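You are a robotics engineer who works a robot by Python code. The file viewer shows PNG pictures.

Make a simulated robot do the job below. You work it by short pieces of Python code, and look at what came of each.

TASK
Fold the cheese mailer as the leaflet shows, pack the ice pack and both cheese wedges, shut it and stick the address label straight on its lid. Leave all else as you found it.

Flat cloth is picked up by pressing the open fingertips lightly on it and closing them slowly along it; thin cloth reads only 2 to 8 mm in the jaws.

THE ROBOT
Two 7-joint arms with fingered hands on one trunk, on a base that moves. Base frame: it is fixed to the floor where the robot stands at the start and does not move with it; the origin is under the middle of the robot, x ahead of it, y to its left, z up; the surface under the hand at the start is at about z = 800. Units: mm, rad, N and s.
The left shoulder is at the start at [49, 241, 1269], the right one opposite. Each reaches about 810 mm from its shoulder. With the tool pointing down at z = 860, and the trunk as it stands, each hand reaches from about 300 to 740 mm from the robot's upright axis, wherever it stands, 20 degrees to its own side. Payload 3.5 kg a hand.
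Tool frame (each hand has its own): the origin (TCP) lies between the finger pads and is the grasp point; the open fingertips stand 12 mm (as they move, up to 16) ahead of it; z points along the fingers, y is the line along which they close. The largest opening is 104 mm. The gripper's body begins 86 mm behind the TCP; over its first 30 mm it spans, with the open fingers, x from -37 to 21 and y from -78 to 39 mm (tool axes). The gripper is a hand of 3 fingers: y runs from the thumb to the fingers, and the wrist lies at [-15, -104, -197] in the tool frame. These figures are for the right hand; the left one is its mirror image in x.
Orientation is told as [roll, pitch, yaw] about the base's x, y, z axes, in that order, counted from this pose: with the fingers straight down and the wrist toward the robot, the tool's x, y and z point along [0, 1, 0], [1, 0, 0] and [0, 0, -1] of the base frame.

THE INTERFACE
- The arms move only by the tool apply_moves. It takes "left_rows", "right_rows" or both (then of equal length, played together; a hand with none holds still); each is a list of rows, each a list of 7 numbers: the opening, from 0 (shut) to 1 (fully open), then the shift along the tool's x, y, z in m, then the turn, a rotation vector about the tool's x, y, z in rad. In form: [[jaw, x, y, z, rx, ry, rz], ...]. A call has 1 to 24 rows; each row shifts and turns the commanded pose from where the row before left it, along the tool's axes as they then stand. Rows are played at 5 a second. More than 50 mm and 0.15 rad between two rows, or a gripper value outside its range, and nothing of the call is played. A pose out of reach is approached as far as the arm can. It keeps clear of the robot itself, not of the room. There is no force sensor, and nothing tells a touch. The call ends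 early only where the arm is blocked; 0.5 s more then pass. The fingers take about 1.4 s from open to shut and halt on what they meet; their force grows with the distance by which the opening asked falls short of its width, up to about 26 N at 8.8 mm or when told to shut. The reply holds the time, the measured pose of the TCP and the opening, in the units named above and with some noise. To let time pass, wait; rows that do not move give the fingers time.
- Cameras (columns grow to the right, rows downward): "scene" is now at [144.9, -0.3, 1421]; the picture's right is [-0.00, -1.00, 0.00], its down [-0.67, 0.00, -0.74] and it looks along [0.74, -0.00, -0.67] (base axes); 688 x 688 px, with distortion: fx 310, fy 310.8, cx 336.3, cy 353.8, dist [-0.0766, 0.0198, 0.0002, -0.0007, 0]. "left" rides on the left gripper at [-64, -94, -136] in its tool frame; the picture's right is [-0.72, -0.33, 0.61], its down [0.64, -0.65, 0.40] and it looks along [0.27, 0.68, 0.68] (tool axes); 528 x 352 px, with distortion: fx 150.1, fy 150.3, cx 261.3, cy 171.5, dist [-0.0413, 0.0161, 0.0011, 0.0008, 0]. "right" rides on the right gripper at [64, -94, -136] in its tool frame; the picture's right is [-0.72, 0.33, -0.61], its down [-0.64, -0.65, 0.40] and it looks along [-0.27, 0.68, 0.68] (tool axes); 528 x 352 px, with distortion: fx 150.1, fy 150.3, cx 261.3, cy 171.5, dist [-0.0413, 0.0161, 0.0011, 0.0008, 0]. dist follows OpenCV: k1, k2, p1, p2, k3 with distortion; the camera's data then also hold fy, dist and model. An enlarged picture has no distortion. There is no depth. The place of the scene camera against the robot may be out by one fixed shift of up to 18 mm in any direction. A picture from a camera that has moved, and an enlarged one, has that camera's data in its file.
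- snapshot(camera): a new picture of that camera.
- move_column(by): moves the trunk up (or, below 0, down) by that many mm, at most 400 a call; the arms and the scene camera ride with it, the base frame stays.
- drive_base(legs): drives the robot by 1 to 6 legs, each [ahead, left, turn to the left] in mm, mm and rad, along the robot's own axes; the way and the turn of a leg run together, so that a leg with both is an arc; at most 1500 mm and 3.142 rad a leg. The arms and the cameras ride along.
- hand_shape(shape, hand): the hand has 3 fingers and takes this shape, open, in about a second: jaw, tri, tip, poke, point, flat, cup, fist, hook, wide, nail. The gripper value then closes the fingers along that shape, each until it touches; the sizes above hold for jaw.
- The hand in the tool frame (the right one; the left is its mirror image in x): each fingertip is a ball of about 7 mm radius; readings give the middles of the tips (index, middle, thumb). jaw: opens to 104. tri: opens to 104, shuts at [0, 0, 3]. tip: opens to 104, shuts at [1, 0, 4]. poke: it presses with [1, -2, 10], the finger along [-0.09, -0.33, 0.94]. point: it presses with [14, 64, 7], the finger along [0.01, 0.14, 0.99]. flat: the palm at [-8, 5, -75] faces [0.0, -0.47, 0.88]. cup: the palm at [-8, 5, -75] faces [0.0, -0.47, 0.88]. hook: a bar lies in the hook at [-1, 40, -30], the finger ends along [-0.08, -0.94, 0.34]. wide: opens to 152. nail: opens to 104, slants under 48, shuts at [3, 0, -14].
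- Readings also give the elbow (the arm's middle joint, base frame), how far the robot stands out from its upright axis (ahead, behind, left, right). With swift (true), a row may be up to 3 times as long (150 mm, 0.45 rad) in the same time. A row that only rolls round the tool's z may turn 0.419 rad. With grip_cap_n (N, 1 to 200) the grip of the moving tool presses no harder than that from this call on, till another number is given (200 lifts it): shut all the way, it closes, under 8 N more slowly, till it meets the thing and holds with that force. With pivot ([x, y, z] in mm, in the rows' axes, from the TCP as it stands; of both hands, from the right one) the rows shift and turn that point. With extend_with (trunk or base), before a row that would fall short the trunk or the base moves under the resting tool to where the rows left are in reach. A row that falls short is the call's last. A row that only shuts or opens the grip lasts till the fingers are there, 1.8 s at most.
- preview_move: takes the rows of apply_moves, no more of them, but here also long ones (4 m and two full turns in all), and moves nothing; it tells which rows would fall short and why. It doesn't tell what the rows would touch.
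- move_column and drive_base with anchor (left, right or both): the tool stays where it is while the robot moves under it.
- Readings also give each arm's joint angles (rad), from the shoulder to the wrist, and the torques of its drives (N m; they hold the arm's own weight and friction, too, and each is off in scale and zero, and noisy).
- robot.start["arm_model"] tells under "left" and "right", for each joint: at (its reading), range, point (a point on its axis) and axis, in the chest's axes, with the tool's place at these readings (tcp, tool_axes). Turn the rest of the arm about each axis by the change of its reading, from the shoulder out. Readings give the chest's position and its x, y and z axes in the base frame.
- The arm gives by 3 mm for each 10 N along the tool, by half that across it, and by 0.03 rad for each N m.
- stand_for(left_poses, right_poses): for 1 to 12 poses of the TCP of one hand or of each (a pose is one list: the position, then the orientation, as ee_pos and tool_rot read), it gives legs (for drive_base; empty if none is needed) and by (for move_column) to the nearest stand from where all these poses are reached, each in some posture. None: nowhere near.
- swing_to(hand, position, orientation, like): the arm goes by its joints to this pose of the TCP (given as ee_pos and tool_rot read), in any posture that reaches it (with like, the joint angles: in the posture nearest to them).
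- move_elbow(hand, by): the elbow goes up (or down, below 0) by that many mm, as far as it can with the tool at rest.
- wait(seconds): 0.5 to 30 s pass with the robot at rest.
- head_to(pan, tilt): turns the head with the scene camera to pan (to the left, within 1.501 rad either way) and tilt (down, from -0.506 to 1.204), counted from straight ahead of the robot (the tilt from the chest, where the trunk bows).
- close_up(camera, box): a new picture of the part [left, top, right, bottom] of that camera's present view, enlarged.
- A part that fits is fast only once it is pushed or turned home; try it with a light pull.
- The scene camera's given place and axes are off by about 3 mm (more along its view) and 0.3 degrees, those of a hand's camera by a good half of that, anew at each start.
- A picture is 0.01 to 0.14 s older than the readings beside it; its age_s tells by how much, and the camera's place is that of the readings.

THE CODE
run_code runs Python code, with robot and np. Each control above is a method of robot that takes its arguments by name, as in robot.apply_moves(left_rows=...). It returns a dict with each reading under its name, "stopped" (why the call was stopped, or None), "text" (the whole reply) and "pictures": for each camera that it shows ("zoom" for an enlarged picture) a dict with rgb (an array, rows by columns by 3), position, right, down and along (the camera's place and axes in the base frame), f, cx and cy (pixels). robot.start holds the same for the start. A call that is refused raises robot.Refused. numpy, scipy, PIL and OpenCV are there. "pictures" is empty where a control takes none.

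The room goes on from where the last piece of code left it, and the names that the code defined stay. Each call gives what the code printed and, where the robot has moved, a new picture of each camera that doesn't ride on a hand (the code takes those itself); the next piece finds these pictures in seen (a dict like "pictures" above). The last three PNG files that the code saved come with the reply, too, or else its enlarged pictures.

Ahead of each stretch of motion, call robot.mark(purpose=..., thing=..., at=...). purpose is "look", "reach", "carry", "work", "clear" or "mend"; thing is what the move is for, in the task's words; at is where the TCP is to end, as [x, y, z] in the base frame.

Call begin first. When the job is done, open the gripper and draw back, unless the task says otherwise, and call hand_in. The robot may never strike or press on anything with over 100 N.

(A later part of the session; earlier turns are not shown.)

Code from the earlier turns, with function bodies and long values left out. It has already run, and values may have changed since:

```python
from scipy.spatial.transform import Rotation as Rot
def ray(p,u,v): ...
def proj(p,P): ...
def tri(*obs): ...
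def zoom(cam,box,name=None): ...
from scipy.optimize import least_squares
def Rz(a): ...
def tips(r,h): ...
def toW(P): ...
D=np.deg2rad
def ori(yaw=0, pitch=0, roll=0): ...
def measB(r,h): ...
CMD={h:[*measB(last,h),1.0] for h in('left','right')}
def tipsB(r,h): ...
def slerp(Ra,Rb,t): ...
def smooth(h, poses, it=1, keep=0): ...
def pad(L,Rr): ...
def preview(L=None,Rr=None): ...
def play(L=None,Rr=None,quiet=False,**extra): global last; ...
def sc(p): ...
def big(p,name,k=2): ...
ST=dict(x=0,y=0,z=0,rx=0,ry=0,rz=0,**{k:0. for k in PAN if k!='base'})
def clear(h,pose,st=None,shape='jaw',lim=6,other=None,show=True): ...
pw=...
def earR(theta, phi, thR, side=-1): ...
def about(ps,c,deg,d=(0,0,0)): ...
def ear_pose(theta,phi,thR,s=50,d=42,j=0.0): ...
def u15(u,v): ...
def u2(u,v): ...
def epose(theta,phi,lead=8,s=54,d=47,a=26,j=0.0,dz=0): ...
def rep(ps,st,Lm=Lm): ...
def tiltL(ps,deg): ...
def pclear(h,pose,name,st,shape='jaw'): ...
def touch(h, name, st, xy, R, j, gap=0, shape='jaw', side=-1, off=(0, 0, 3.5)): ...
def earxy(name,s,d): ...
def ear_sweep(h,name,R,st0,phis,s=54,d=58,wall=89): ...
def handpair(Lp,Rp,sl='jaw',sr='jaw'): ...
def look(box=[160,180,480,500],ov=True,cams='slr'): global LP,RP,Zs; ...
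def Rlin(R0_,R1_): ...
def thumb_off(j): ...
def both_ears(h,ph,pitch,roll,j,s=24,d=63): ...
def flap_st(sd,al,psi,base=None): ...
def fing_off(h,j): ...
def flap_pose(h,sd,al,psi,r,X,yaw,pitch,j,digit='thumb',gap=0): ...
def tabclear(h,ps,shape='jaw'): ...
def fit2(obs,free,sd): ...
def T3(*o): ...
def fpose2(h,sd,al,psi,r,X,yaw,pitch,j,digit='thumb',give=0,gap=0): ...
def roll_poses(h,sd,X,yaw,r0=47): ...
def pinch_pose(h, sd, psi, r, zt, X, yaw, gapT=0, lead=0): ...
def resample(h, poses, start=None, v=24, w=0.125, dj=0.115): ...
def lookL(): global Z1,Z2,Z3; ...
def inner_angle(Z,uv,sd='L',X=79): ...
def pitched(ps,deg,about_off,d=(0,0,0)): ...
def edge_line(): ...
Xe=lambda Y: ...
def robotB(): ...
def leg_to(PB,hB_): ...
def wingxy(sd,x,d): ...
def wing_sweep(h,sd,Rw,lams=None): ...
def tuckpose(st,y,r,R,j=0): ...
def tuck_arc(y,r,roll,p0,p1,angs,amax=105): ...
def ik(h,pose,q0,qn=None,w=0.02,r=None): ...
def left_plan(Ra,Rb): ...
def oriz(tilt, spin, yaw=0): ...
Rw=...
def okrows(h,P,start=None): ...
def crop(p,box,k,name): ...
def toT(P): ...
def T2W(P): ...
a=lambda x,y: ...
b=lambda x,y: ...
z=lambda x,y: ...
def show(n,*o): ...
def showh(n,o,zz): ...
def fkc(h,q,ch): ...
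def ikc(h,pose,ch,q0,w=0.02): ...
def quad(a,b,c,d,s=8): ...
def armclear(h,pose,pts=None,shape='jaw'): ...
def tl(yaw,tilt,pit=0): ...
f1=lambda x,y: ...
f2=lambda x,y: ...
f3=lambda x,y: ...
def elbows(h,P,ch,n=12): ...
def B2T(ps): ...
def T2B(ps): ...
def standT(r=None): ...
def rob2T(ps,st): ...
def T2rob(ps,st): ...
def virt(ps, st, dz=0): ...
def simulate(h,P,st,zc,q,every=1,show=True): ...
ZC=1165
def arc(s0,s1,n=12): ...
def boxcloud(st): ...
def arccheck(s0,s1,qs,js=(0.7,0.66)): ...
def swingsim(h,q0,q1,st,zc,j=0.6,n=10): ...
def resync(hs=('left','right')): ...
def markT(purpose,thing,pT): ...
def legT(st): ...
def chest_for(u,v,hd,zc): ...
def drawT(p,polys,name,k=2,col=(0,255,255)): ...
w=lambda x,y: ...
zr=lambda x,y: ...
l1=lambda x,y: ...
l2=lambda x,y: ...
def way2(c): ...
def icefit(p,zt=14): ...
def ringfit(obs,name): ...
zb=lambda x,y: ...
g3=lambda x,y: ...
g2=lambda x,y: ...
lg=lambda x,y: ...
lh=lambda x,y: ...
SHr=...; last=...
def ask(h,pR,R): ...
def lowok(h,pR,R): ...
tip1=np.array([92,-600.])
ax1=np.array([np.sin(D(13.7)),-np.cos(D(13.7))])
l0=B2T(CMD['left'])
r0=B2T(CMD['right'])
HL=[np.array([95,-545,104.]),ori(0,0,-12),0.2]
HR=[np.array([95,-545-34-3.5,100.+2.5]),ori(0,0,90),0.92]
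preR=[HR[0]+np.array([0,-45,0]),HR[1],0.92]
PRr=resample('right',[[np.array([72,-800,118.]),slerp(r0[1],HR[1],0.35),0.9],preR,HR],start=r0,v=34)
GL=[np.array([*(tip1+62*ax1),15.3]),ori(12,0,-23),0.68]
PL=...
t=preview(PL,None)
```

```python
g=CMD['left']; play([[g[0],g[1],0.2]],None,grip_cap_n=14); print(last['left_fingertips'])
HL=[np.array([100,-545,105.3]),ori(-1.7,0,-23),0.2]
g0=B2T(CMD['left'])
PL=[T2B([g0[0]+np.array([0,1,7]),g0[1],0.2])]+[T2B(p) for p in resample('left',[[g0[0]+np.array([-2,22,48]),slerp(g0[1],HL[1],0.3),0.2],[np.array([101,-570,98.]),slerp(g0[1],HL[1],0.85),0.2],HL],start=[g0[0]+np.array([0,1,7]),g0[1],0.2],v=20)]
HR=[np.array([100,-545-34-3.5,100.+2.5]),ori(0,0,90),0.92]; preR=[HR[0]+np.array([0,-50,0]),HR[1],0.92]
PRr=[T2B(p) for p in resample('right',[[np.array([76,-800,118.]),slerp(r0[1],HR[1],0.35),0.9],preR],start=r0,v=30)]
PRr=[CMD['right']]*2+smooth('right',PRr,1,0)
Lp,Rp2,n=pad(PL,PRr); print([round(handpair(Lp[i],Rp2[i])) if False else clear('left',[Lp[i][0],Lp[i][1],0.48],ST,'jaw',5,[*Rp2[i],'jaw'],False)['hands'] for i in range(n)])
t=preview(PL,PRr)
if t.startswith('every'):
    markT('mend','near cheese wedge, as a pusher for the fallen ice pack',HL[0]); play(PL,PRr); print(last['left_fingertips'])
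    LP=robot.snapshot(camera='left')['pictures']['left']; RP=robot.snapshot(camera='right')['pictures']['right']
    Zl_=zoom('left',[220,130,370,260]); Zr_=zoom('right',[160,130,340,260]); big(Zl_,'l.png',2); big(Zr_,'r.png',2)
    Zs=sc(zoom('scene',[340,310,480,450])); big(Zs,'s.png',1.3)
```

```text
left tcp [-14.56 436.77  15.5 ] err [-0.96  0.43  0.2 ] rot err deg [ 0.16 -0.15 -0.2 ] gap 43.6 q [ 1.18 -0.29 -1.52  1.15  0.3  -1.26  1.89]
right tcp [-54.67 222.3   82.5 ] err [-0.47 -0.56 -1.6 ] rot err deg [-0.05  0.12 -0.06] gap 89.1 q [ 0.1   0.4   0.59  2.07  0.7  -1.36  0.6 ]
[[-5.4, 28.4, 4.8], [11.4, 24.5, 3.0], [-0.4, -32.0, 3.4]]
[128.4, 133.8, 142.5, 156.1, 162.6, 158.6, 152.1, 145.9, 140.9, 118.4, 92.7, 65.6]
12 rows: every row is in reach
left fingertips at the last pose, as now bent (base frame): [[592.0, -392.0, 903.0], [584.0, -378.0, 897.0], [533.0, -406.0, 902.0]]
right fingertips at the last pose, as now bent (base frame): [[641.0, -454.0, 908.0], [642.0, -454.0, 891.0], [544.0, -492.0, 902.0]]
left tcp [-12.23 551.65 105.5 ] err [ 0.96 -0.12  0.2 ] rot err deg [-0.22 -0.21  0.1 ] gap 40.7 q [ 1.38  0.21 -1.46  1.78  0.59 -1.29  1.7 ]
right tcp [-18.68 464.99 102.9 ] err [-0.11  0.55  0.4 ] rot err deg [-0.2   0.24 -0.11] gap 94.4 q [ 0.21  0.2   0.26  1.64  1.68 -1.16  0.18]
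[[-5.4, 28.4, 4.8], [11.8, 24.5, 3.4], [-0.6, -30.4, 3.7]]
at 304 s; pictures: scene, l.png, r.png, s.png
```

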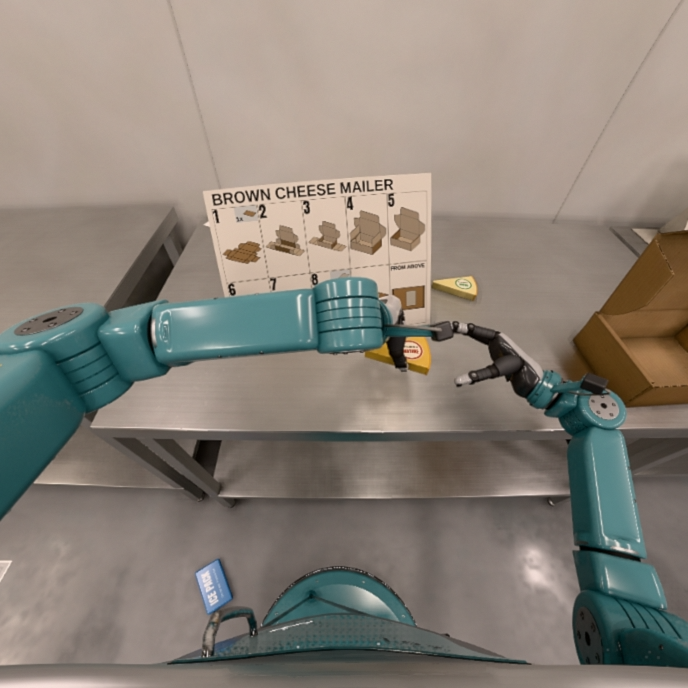

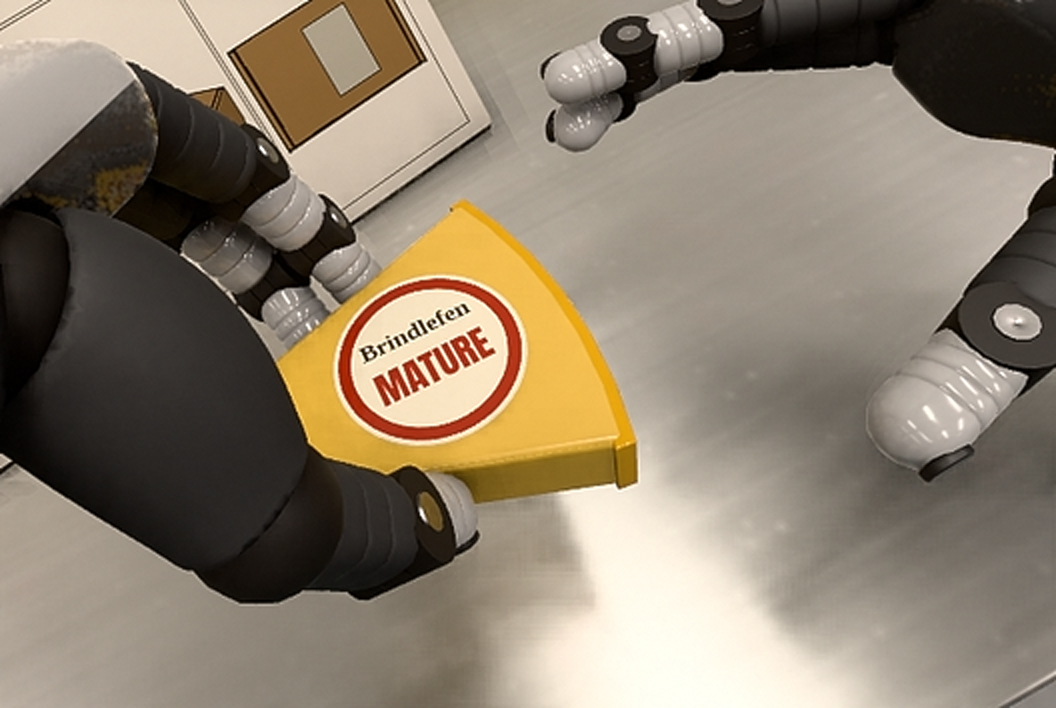

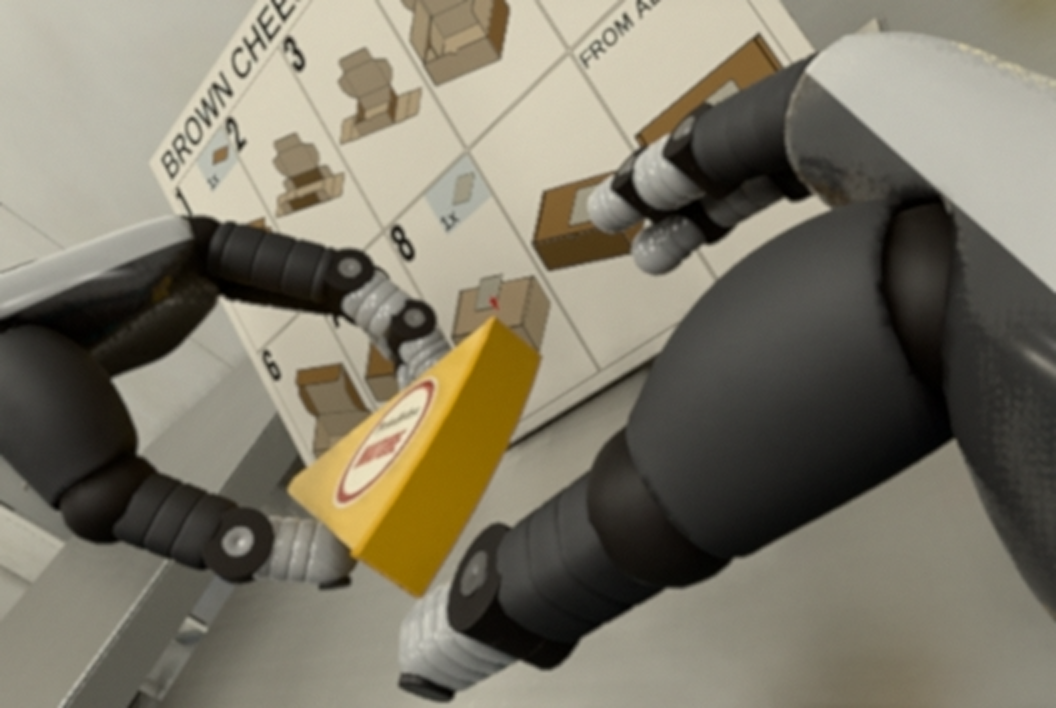

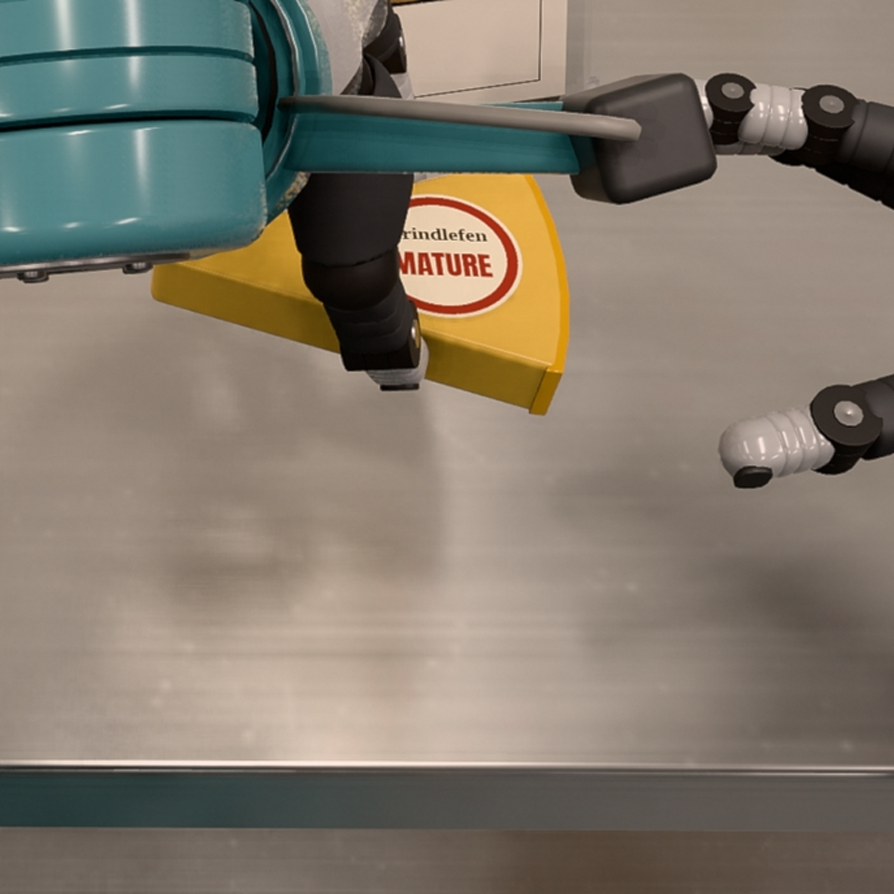

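```python
def wfit(obs,x0):
    def res(x):
        R=Rot.from_rotvec(x[3:]).as_matrix()@x0[1]; out=[]
        for (p,u,v),m,wt in obs:
            o,d=ray(p,u,v); w_=T2W(R@np.array(m,float)+x[:3])-o; out+=list(wt*(w_-d*(w_@d)))
        return out
    f=least_squares(res,np.r_[x0[0],0,0,0]); print('res',np.round(np.linalg.norm(np.array(res(f.x)).reshape(-1,3),axis=1),1))
    return f.x[:3],Rot.from_rotvec(f.x[3:]).as_matrix()@x0[1]
hl=lambda x,y:(Zl_,x/2-0.25,y/2-0.25); hr=lambda x,y:(Zr_,x/2-0.25,y/2-0.25); hs=lambda x,y:(Zs,x/1.3-0.4,y/1.3-0.4)
# wedge frame: x from tip to crust, y = z cross x, z up; y=+ is the back face here
W0=(np.array([100,-483,90.]),Rz(D(-90)))
BT,FT,FB,BB,TT,TB=(100.6,36.8,19.8),(100.6,-36.8,19.8),(100.6,-36.8,0),(100.6,36.8,0),(0.8,-2,18.5),(0.8,-2.5,1)
obs=[(hl(464,200),BT,1),(hl(637,443),FT,1),(hl(638,483),FB,1),(hr(494,317),BT,1),(hr(356,555),FT,1),(hr(417,597),FB,1),(hr(541,354),BB,1),(hr(288,488),TT,0.5),(hs(563,373),FT,0.6),(hs(546,415),FB,0.6),(hs(153,298),TB,0.6)]
Wp,WR_=wfit(obs,W0); print(np.round(Wp,1),np.round(Rot.from_matrix(WR_@W0[1].T).as_rotvec()*57.3,1))
tr=toW(tipsB(last,'right')); print(np.round(toT(tr),1))
print('right tips in left pic',np.round((proj(Zl_,tr)+0.25)*2),'seen (575,75) (578,122) (915,415)')
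print('right tips in right pic',np.round((proj(Zr_,tr)+0.25)*2),'seen (613,205) (662,246) (447,642)')
show('thumb',hl(916,415),hr(447,643),hs(752,448)); show('index',hl(575,75),hr(613,205))
```

```text
res [1.4 0.9 0.5 0.7 0.9 1.1 1.2 0.3 0.7 1.2 0.3]
[ 102.5 -484.2   91.6] [ 1.6  0.8 -1. ]
[[ 154.9 -628.8  108.8]
 [ 153.6 -627.9   91.4]
 [  43.6 -628.9  102.5]]
right tips in left pic [[576.  81.]
 [580. 132.]
 [929. 435.]] seen (575,75) (578,122) (915,415)
right tips in right pic [[605. 212.]
 [648. 258.]
 [426. 656.]] seen (613,205) (662,246) (447,642)
thumb [  48. -630.  101.] [0.5, 1.2, 1.2]
index [ 158. -630.  108.] [0.1, 0.1]
at 304 s; pictures: none, as the robot has not moved
```

```python
HR=[np.array([98.0,-582.0,101.9]),ori(-1,0,91.5),0.92]
c=B2T(CMD['right'])
A=[T2B(p) for p in resample('right',[[HR[0]+np.array([0,-8,0]),HR[1],0.92]],start=c,v=16)]+[T2B(HR)]
markT('mend','near cheese wedge, passed to the right hand',HR[0]); play(None,A,quiet=True)
print(np.round(toT(toW(tipsB(last,'right'))),1))
g=CMD['right']; play(None,[[g[0],g[1],0.55]],grip_cap_n=20); print(last['right_fingertips'],last['left_fingertips'])
Zl_=zoom('left',[220,130,370,260]); Zr_=zoom('right',[160,130,340,260]); big(Zl_,'l.png',2); big(Zr_,'r.png',2)
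Zs=sc(zoom('scene',[350,310,470,430])); big(Zs,'s.png',1.3)
```

```text
[[ 153.3 -580.3  107.4]
 [ 152.1 -579.    90.1]
 [  42.  -578.7  101.2]]
left tcp [-12.23 551.65 105.4 ] err [ 0.96 -0.12  0.1 ] rot err deg [-0.22 -0.21  0.1 ] gap 40.5 q [ 1.38  0.21 -1.46  1.78  0.59 -1.29  1.7 ]
right tcp [-17.23 514.94 101.6 ] err [ 0.23 -0.02 -0.3 ] rot err deg [-0.38  0.26  0.08] gap 64.2 q [ 0.16  0.21  0.1   1.71  1.69 -0.97  0.2 ]
[[6.2, 39.0, 3.9], [-11.4, 38.8, 3.6], [0.8, -40.4, 3.4]] [[-5.4, 28.4, 4.8], [11.8, 24.5, 3.4], [-0.6, -30.4, 3.7]]
at 307 s; pictures: scene, l.png, r.png, s.png
```

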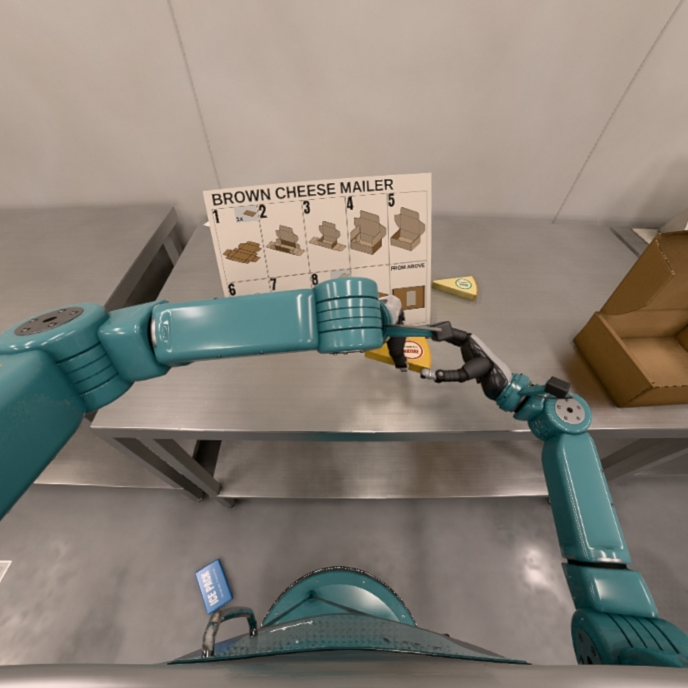

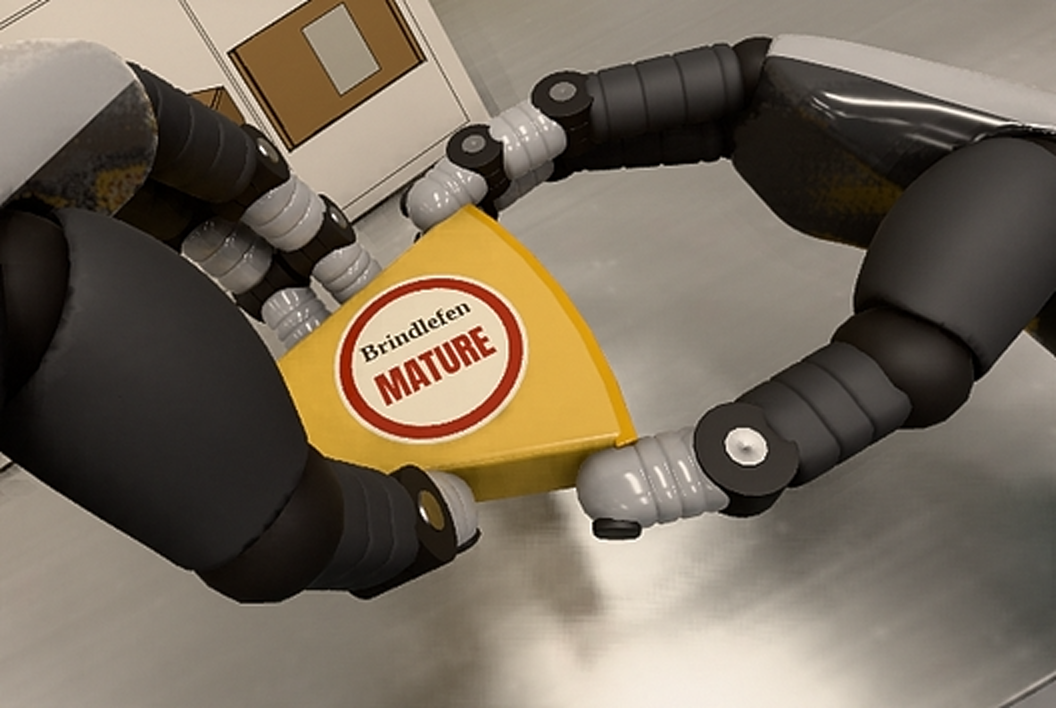

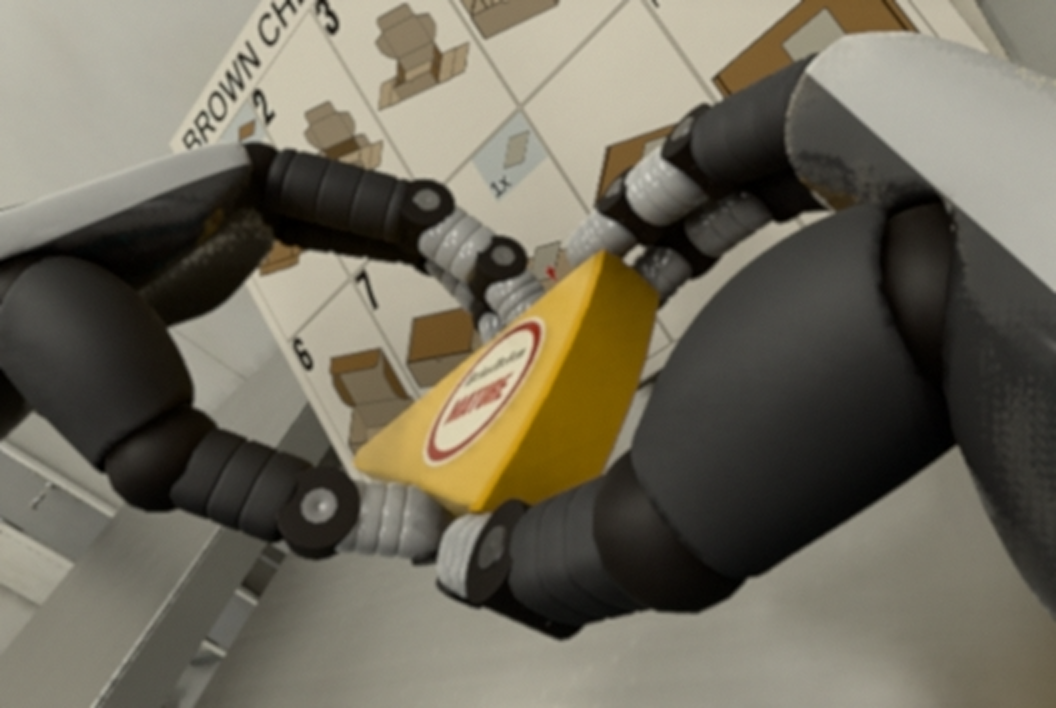

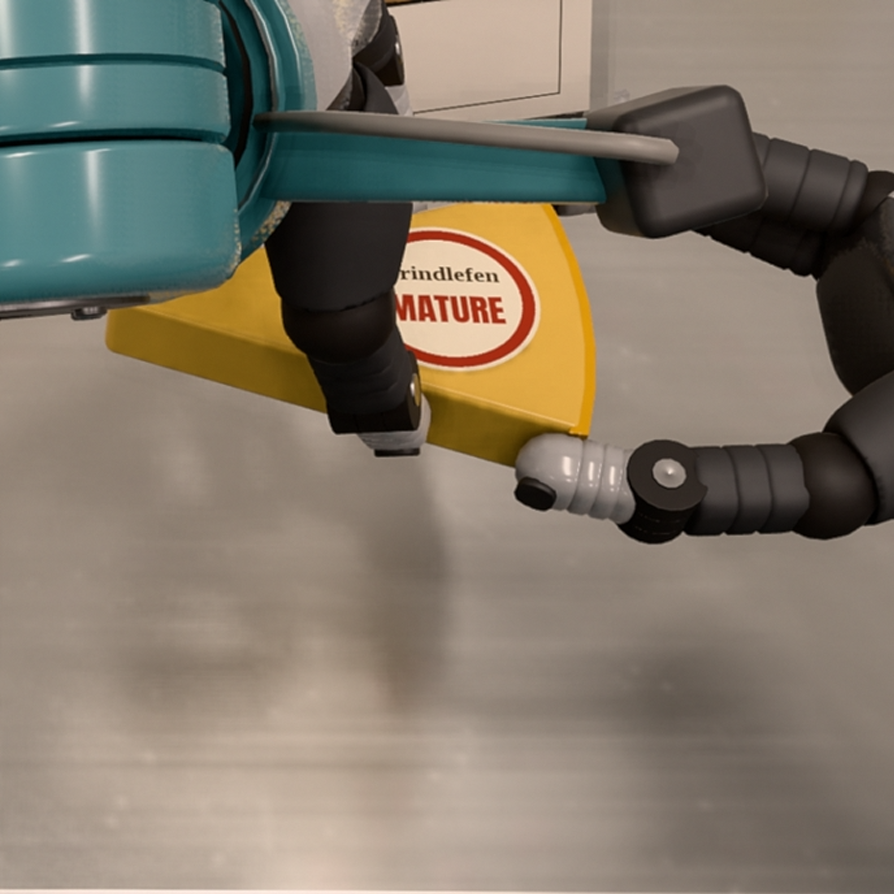

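```python
L0=B2T(CMD['left']); print(L0)
p0,R0,_=L0
Lw=[[p0,R0,0.45],[p0,R0,0.60],[p0-R0[:,2]*45,R0,0.66],[p0-R0[:,2]*70+np.array([-15,40,0]),R0,0.66],[np.array([20,-380,190.]),ori(0,0,-10),0.66]]
Lb=resample('left',[T2B(x) for x in Lw],v=26)
for x in Lb: print(np.round(B2T(x)[0],1),round(x[2],2))
print(preview(Lb,None)[:300])
for x in Lb[:8]: print(handpair(x,CMD['right']))
```

```text
[array([ 100. , -545. ,  105.3]), array([[ 0.03,  1.  , -0.01],
       [ 0.92, -0.03, -0.39],
       [-0.39, -0.  , -0.92]]), 0.2]
[ 100.  -545.   105.3] 0.31
[ 100.  -545.   105.3] 0.43
[ 100.  -545.   105.3] 0.54
[ 100.2 -539.7  117.7] 0.62
[ 100.5 -529.6  141.6] 0.65
[  95.2 -509.5  155. ] 0.66
[  88.5 -486.8  165.5] 0.66
[  77.2 -464.9  172.4] 0.66
[  62.9 -443.7  176.8] 0.66
[  48.6 -422.5  181.2] 0.66
[  34.3 -401.2  185.6] 0.66
[  20. -380.  190.] 0.66
12 rows: every row is in reach
left fingertips at the last pose, as now bent (base frame): [[458.0, -265.0, 986.0], [449.0, -250.0, 985.0], [401.0, -280.0, 986.0]]
every row is in reach
left fingertips at the last pose, as now bent (base frame): [[458.0, -265.0, 986.0], [449.0, -250.0, 985.0], [401.0, -280.0, 986.0]]
(np.float64(14.9), np.str_('itip'), np.str_('itip'))
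(np.float64(13.1), np.str_('itip'), np.str_('itip'))
(np.float64(12.6), np.str_('itip'), np.str_('itip'))
(np.float64(19.1), np.str_('itip'), np.str_('itip'))
(np.float64(39.4), np.str_('itip'), np.str_('itip'))
(np.float64(63.0), np.str_('itip'), np.str_('itip'))
(np.float64(87.7), np.str_('itip'), np.str_('itip'))
(np.float64(110.8), np.str_('itip'), np.str_('itip'))
at 307 s; pictures: scene
```

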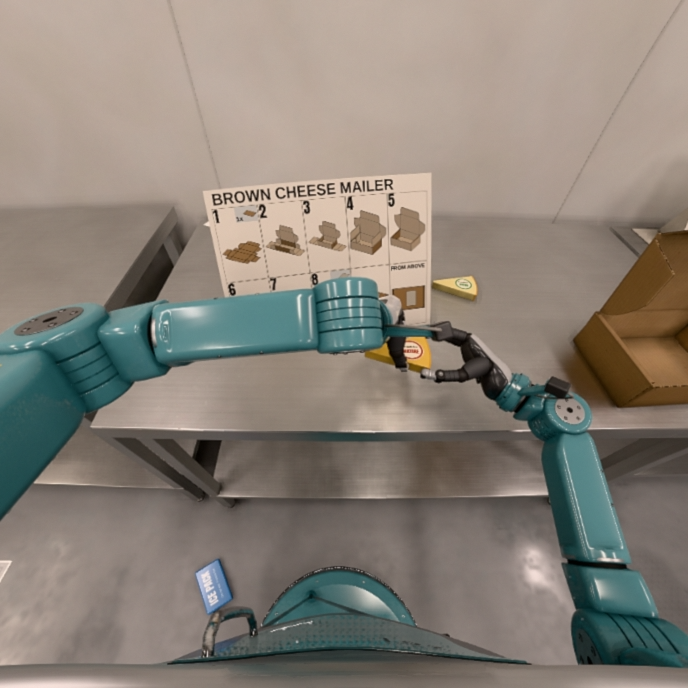

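```python
markT("clear","cheese wedge",[20,-380,190])
play(Lb,None)
Zr=robot.snapshot(camera='right')['pictures']['right']
big(Zr,'r.png',2)
Zs=zoom('scene',[320,290,520,420],'zs.png')
```

```text
left tcp [-85.65 722.27 187.7 ] err [-2.75  0.9  -2.3 ] rot err deg [-0.21 -0.22 -0.  ] gap 68.1 q [ 1.57  0.62 -1.34  2.4   0.91 -1.69  1.7 ]
right tcp [-17.26 514.63 101.3 ] err [ 0.2  -0.33 -0.6 ] rot err deg [-0.38  0.26  0.08] gap 61.7 q [ 0.16  0.21  0.1   1.71  1.69 -0.97  0.19]
at 310 s; pictures: scene, r.png, zs.png
```

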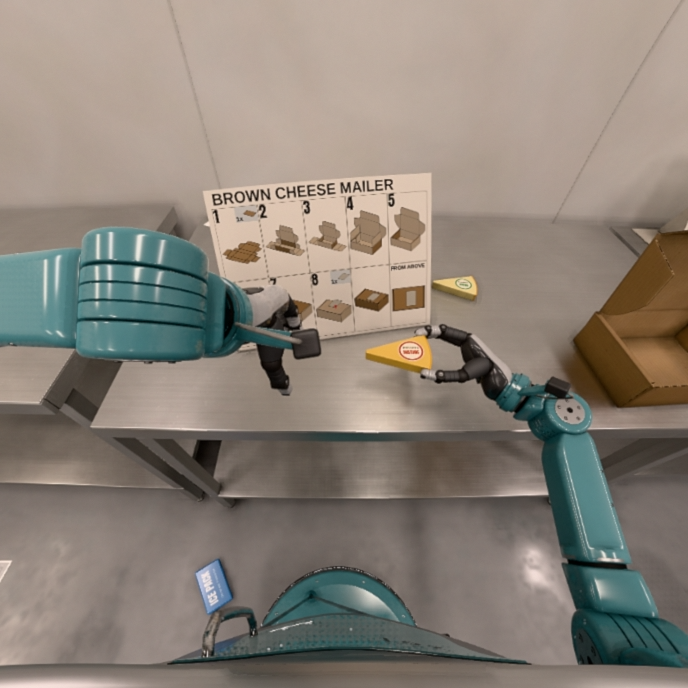

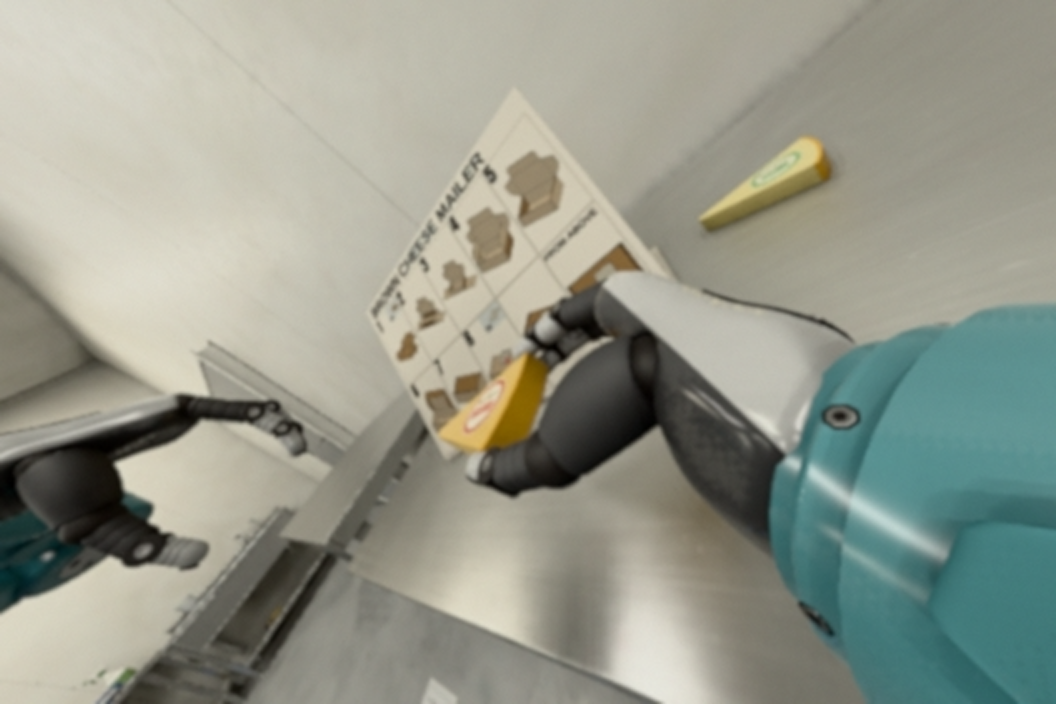

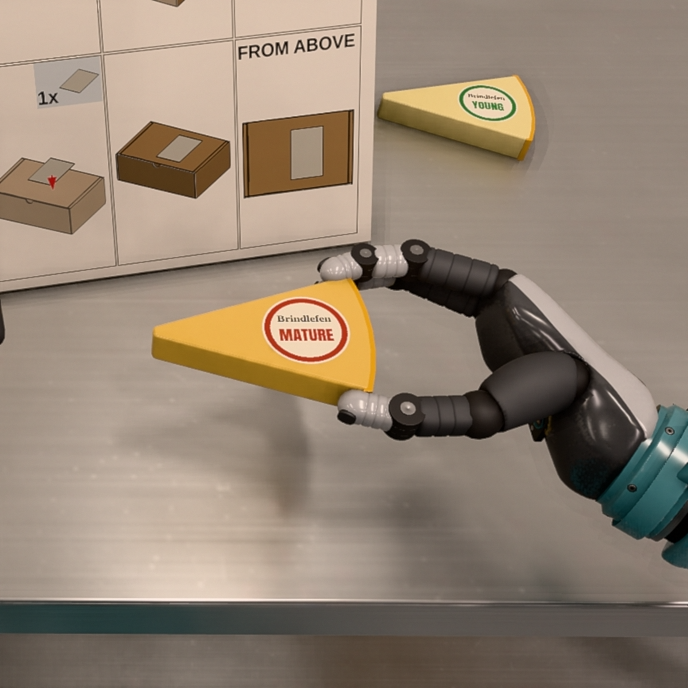

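```python
import dis
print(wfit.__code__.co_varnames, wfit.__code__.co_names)
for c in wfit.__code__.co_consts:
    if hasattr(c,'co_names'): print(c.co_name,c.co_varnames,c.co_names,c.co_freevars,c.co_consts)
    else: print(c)
Zr2=zoom('right',[205,150,305,250],'zr.png')
print(last['text'][:900])
```

```text
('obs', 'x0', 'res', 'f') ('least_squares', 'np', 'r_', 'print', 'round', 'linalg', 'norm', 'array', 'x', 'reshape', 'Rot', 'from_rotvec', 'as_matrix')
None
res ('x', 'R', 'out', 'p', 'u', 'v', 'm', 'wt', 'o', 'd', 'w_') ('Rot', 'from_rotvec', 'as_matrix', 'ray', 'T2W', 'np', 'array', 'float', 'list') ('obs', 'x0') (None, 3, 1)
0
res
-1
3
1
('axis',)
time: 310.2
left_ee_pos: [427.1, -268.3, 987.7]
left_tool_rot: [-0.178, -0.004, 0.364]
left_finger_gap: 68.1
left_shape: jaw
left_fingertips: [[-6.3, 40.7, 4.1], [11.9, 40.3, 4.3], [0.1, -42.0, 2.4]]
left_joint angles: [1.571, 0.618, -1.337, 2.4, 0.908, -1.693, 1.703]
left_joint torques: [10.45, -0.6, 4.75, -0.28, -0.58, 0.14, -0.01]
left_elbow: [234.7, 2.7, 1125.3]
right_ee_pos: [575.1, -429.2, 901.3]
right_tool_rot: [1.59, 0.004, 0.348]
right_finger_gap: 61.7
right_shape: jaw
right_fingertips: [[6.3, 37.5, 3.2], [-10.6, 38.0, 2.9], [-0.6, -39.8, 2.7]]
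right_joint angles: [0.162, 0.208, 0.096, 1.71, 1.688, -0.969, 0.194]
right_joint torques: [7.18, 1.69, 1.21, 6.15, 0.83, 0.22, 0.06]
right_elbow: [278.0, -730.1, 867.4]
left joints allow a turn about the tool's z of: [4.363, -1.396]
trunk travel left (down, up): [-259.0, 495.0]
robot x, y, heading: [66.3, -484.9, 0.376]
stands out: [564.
at 310 s; pictures: zr.png
```

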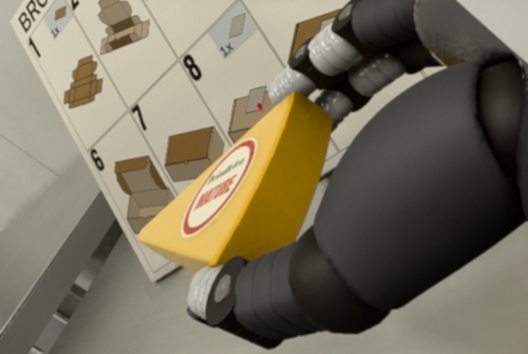

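```python
for n in ['BT','FT','FB','BB','TT','TB']:
    print(n, globals().get(n))
crop(Zs,[130,260,410,430],4,'c1.png'); crop(Zr2,[120,70,360,290],4,'c2.png')
```

```text
BT (100.6, 36.8, 19.8)
FT (100.6, -36.8, 19.8)
FB (100.6, -36.8, 0)
BB (100.6, 36.8, 0)
TT (0.8, -2, 18.5)
TB (0.8, -2.5, 1)
at 310 s; pictures: c1.png, c2.png
```

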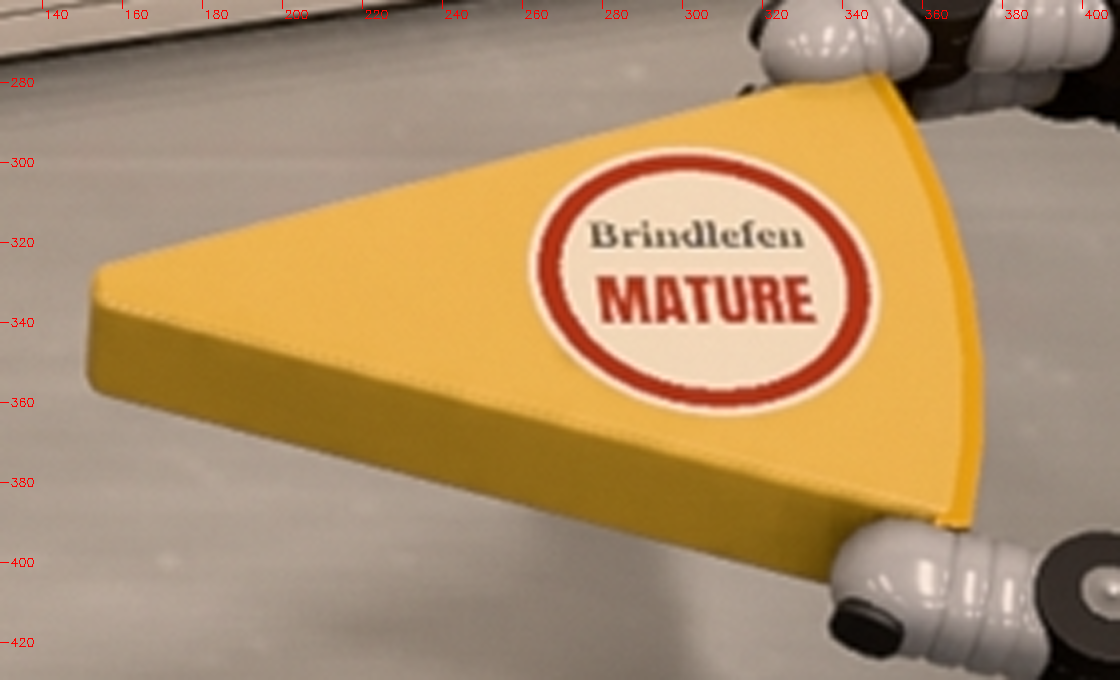

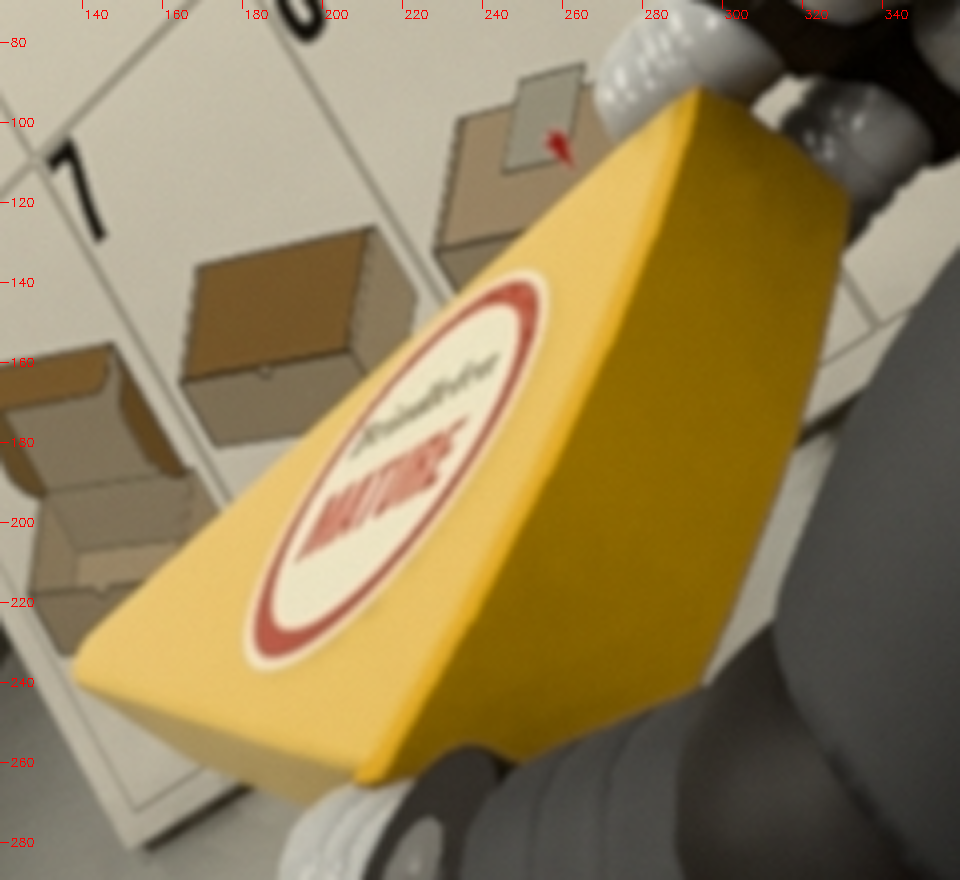

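```python
obs=[(Zs,349.5,278,BT,1),(Zs,372,390.5,FT,1),(Zs,153,333,TT,1),(Zs,152.5,356.5,TB,1),
     (Zr2,294,91,BT,1),(Zr2,332,119,BB,0.7),(Zr2,211,266,FT,1),(Zr2,138,239,TT,1)]
Rg=np.array([[0,1,0],[-1,0,0],[0,0,1.]])
out=wfit(obs,(np.array([95,-482,90.]),Rg))
pw,Rw=out[0],out[1]
print(pw,Rw)
mB=measB(last,'right'); print(mB)
mT=B2T([mB[0],mB[1],0]); print(mT)
def inhand(m): return mT[1].T@(pw+Rw@np.array(m,float)-mT[0])
for n,m in [('tip',(0,0,9.9)),('BT',BT),('FT',FT),('FB',FB),('BB',BB)]: print(n,inhand(m))
```

```text
Traceback (most recent call last):
  File "code228", line 5, in <module>
    out=wfit(obs,(np.array([95,-482,90.]),Rg))
  File "code221", line 7, in wfit
    f=least_squares(res,np.r_[x0[0],0,0,0]); print('res',np.round(np.linalg.norm(np.array(res(f.x)).reshape(-1,3),axis=1),1))
  File "code221", line 4, in res
    for (p,u,v),m,wt in obs:
        ^^^^^^^^^^^^
ValueError: too many values to unpack (expected 3)
at 310 s; pictures: none, as the robot has not moved
```

```python
obs2=[((p,u,v),m,w) for p,u,v,m,w in obs]
out=wfit(obs2,(np.array([95,-482,90.]),Rg))
pw,Rw=out[0],out[1]
print(pw,Rw)
mB=measB(last,'right'); print(mB)
mT=B2T([mB[0],mB[1],0]); print(mT)
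def inhand(m): return mT[1].T@(pw+Rw@np.array(m,float)-mT[0])
for n,m in [('tip',(0,0,9.9)),('BT',BT),('FT',FT),('FB',FB),('BB',BB)]: print(n,inhand(m))
```

```text
res [4.2 2.1 1.6 1.8 2.  2.7 4.6 4.3]
[  93.85 -495.1    86.23] [[-0.02  1.    0.02]
 [-1.   -0.02  0.04]
 [ 0.04 -0.02  1.  ]]
(array([-17.26, 514.63, 101.3 ]), array([[ 0.  ,  1.  ,  0.08],
       [-0.02, -0.08,  1.  ],
       [ 1.  , -0.  ,  0.02]]))
[array([  98.22, -582.32,  101.3 ]), array([[ 0.  ,  1.  ,  0.02],
       [-0.02, -0.02,  1.  ],
       [ 1.  , -0.  ,  0.02]]), 0]
tip [-6.89 -5.55 87.41]
BT [  8.3   30.97 -12.63]
FT [  9.43 -42.62 -12.25]
FB [-10.33 -42.94 -13.4 ]
BB [-11.47  30.65 -13.79]
at 310 s; pictures: none, as the robot has not moved
```

```python
tp=tips(last,'right'); print(tp)
for t in tp: print(proj(Zs,t), proj(Zr2,t))
for n,a_,b_ in [('BT',(349.5,278),(294,91)),('FT',(372,390.5),(211,266)),('TT',(153,333),(138,239))]:
    o=tri((Zs,)+a_,(Zr2,)+b_); print(n,o)
    P=o[0] if isinstance(o,tuple) else o
    print('  T',toT(P),' hand',mT[1].T@(toT(P)-mT[0]))
```

```text
[[ 609.33 -413.51  907.51]
 [ 609.72 -413.34  890.61]
 [ 536.76 -440.22  900.91]]
[[315.8  261.81]] [[282.6   98.19]]
[[309.29 283.12]] [[315.1  124.64]]
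[[334.69 392.54]] [[209.25 301.64]]
BT (array([ 604.89, -431.98,  910.02]), [1.9, 1.9])
  T [ 125.07 -595.52  110.02]  hand [  9.07  27.02 -12.6 ]
FT (array([ 541.36, -455.17,  909.64]), [3.1, 3.1])
  T [  57.45 -594.58  109.64]  hand [  8.42 -40.61 -12.75]
TT (array([ 540.02, -349.61,  904.88]), [2.9, 2.9])
  T [  93.78 -495.46  104.88]  hand [ 1.89 -5.84 86.84]
at 310 s; pictures: none, as the robot has not moved
```

```python
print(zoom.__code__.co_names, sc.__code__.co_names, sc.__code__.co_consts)
for du,dv in [(17,10),(15,8),(18,11)]:
  for n,a_,b_ in [('BT',(349.5,278),(294,91)),('FT',(372,390.5),(211,266)),('TT',(153,333),(138,239))]:
    o=tri((Zs,a_[0]-du,a_[1]-dv),(Zr2,)+b_)
    print(n,o[1],' hand',mT[1].T@(toT(o[0])-mT[0]))
import cv2
from PIL import Image
im=Zs['rgb'].copy()
for t in tp:
    q=proj(Zs,t)[0]; d=np.linalg.norm(t-np.array(Zs['position'])); rr=7*Zs['f']/d
    cv2.circle(im,(int(q[0]),int(q[1])),int(rr),(255,0,0),1)
    cv2.circle(im,(int(q[0]+17),int(q[1]+10)),int(rr),(0,255,0),1)
Image.fromarray(im[230:450,270:480]).resize((840,880),Image.LANCZOS).save('c1.png')
im=Zr2['rgb'].copy()
for t in tp:
    q=proj(Zr2,t)[0]; d=np.linalg.norm(t-np.array(Zr2['position'])); rr=7*Zr2['f']/d
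    cv2.circle(im,(int(q[0]),int(q[1])),int(rr),(255,0,0),1)
Image.fromarray(im).resize((1056,704),Image.LANCZOS).save('c2.png')
```

```text
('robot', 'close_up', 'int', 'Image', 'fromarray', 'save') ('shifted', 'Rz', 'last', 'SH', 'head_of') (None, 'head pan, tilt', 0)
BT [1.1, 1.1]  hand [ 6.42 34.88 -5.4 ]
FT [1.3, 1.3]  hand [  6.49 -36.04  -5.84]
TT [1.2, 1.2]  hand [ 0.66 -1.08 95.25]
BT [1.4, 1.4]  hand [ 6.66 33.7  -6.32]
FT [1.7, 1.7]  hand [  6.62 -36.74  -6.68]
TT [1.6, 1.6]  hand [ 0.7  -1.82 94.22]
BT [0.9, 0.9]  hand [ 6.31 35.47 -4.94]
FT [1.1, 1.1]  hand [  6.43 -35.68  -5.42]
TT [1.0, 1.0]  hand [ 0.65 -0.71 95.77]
at 310 s; pictures: c1.png, c2.png
```

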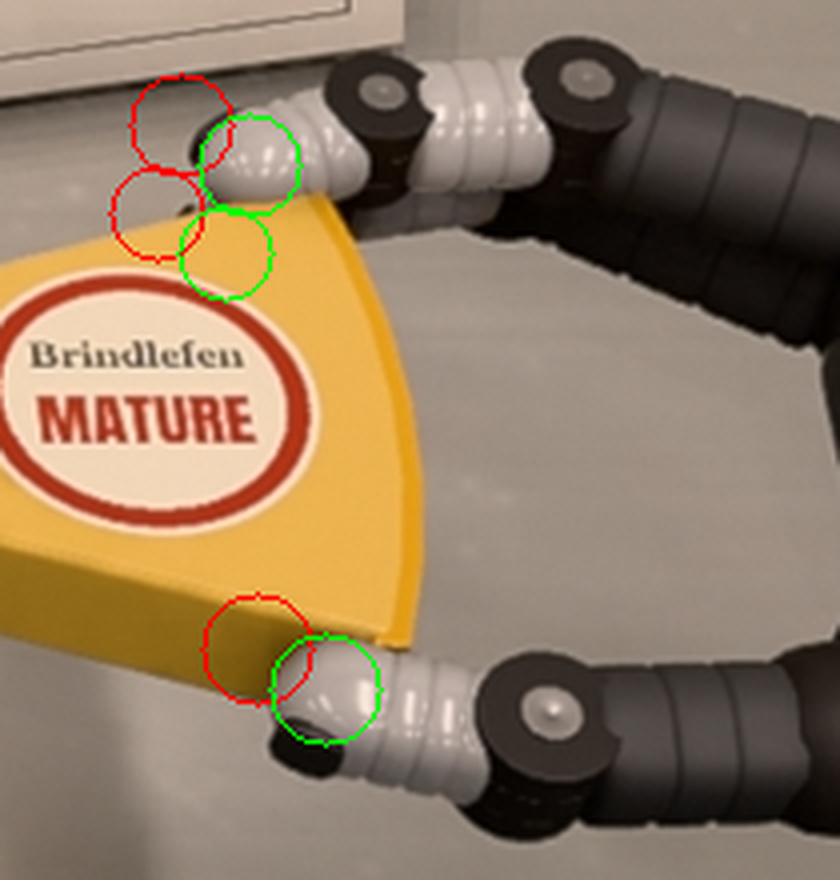

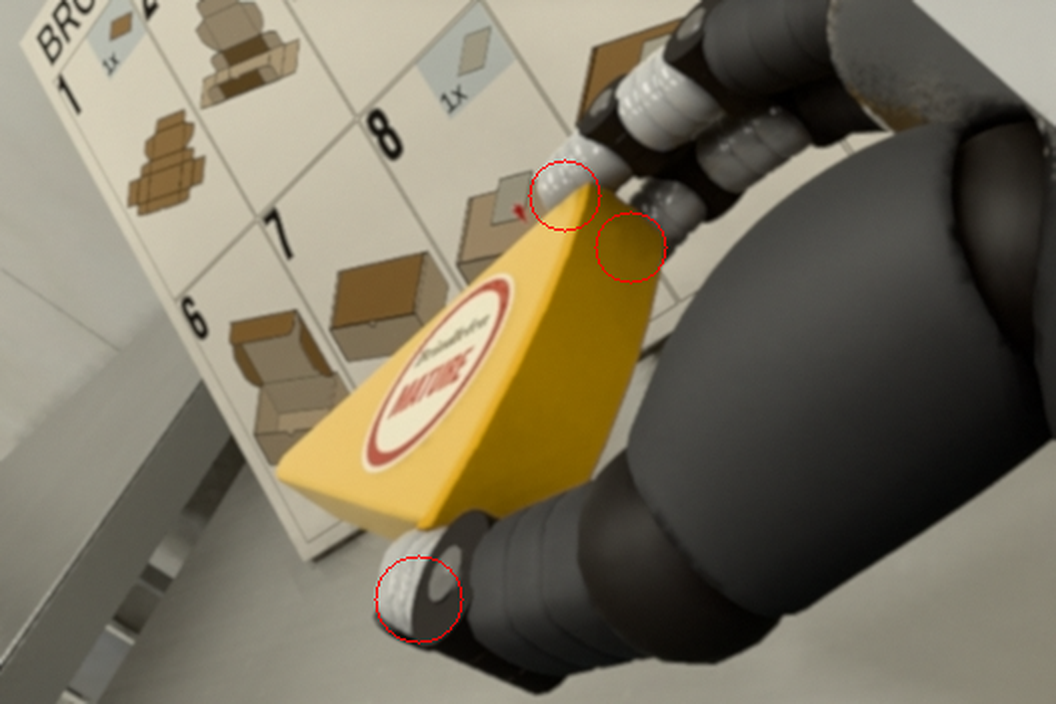

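```python
Zsc=sc(Zs)
obs2=[((Zsc if p is Zs else p,u,v),m,w) for p,u,v,m,w in obs]
pw,Rw=wfit(obs2,(np.array([95,-482,90.]),Rg))[:2]
for n,m in [('tip',(0,0,9.9)),('BT',BT),('FT',FT),('FB',FB),('BB',BB)]: print(n,inhand(m))
for h in ('left','right'):
    print(h,[np.round(j['range'],2).tolist() for j in robot.start['arm_model'][h]['joints']] if 'joints' in robot.start['arm_model'][h] else robot.start['arm_model'][h].keys())
markT("look","ice pack",[98,-582,102])
last=robot.head_to(pan=1.5,tilt=0.9); print(last['text'][-700:])
```

```text
res [0.9 1.3 0.7 0.5 1.3 0.7 0.8 0.8]
tip [-6.93  2.66 96.63]
BT [ 6.16 39.38 -3.63]
FT [  7.04 -34.21  -3.46]
FB [-12.75 -34.45  -4.18]
BB [-13.63  39.15  -4.35]
left dict_keys(['at', 'range', 'point', 'axis', 'slides', 'tcp', 'tool_axes'])
right dict_keys(['at', 'range', 'point', 'axis', 'slides', 'tcp', 'tool_axes'])
-0.65, 0.2, 0.04]
left_elbow: [231.2, 4.1, 1126.1]
right_ee_pos: [575.1, -429.1, 901.4]
right_tool_rot: [1.598, -0.001, 0.349]
right_finger_gap: 62.2
right_shape: jaw
right_fingertips: [[6.3, 37.5, 3.2], [-10.6, 38.0, 2.9], [0.0, -40.2, 3.5]]
right_joint angles: [0.164, 0.202, 0.099, 1.703, 1.696, -0.97, 0.183]
right_joint torques: [7.31, 1.85, 0.98, 6.07, 0.8, 0.15, 0.0]
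right_elbow: [273.8, -726.6, 869.5]
trunk travel left (down, up): [-259.0, 495.0]
robot x, y, heading: [66.3, -484.9, 0.376]
stands out: [564.0, 240.0, 457.0, 382.0]
chest position: [119.3, -464.1, 1165.7]
chest axes: [[0.9172, 0.364, -0.1623], [-0.3689, 0.9295, 0.0], [0.1509, 0.0599, 0.9867]]
head pan, tilt: [1.501, 0.901]
at 312 s; pictures: scene
```

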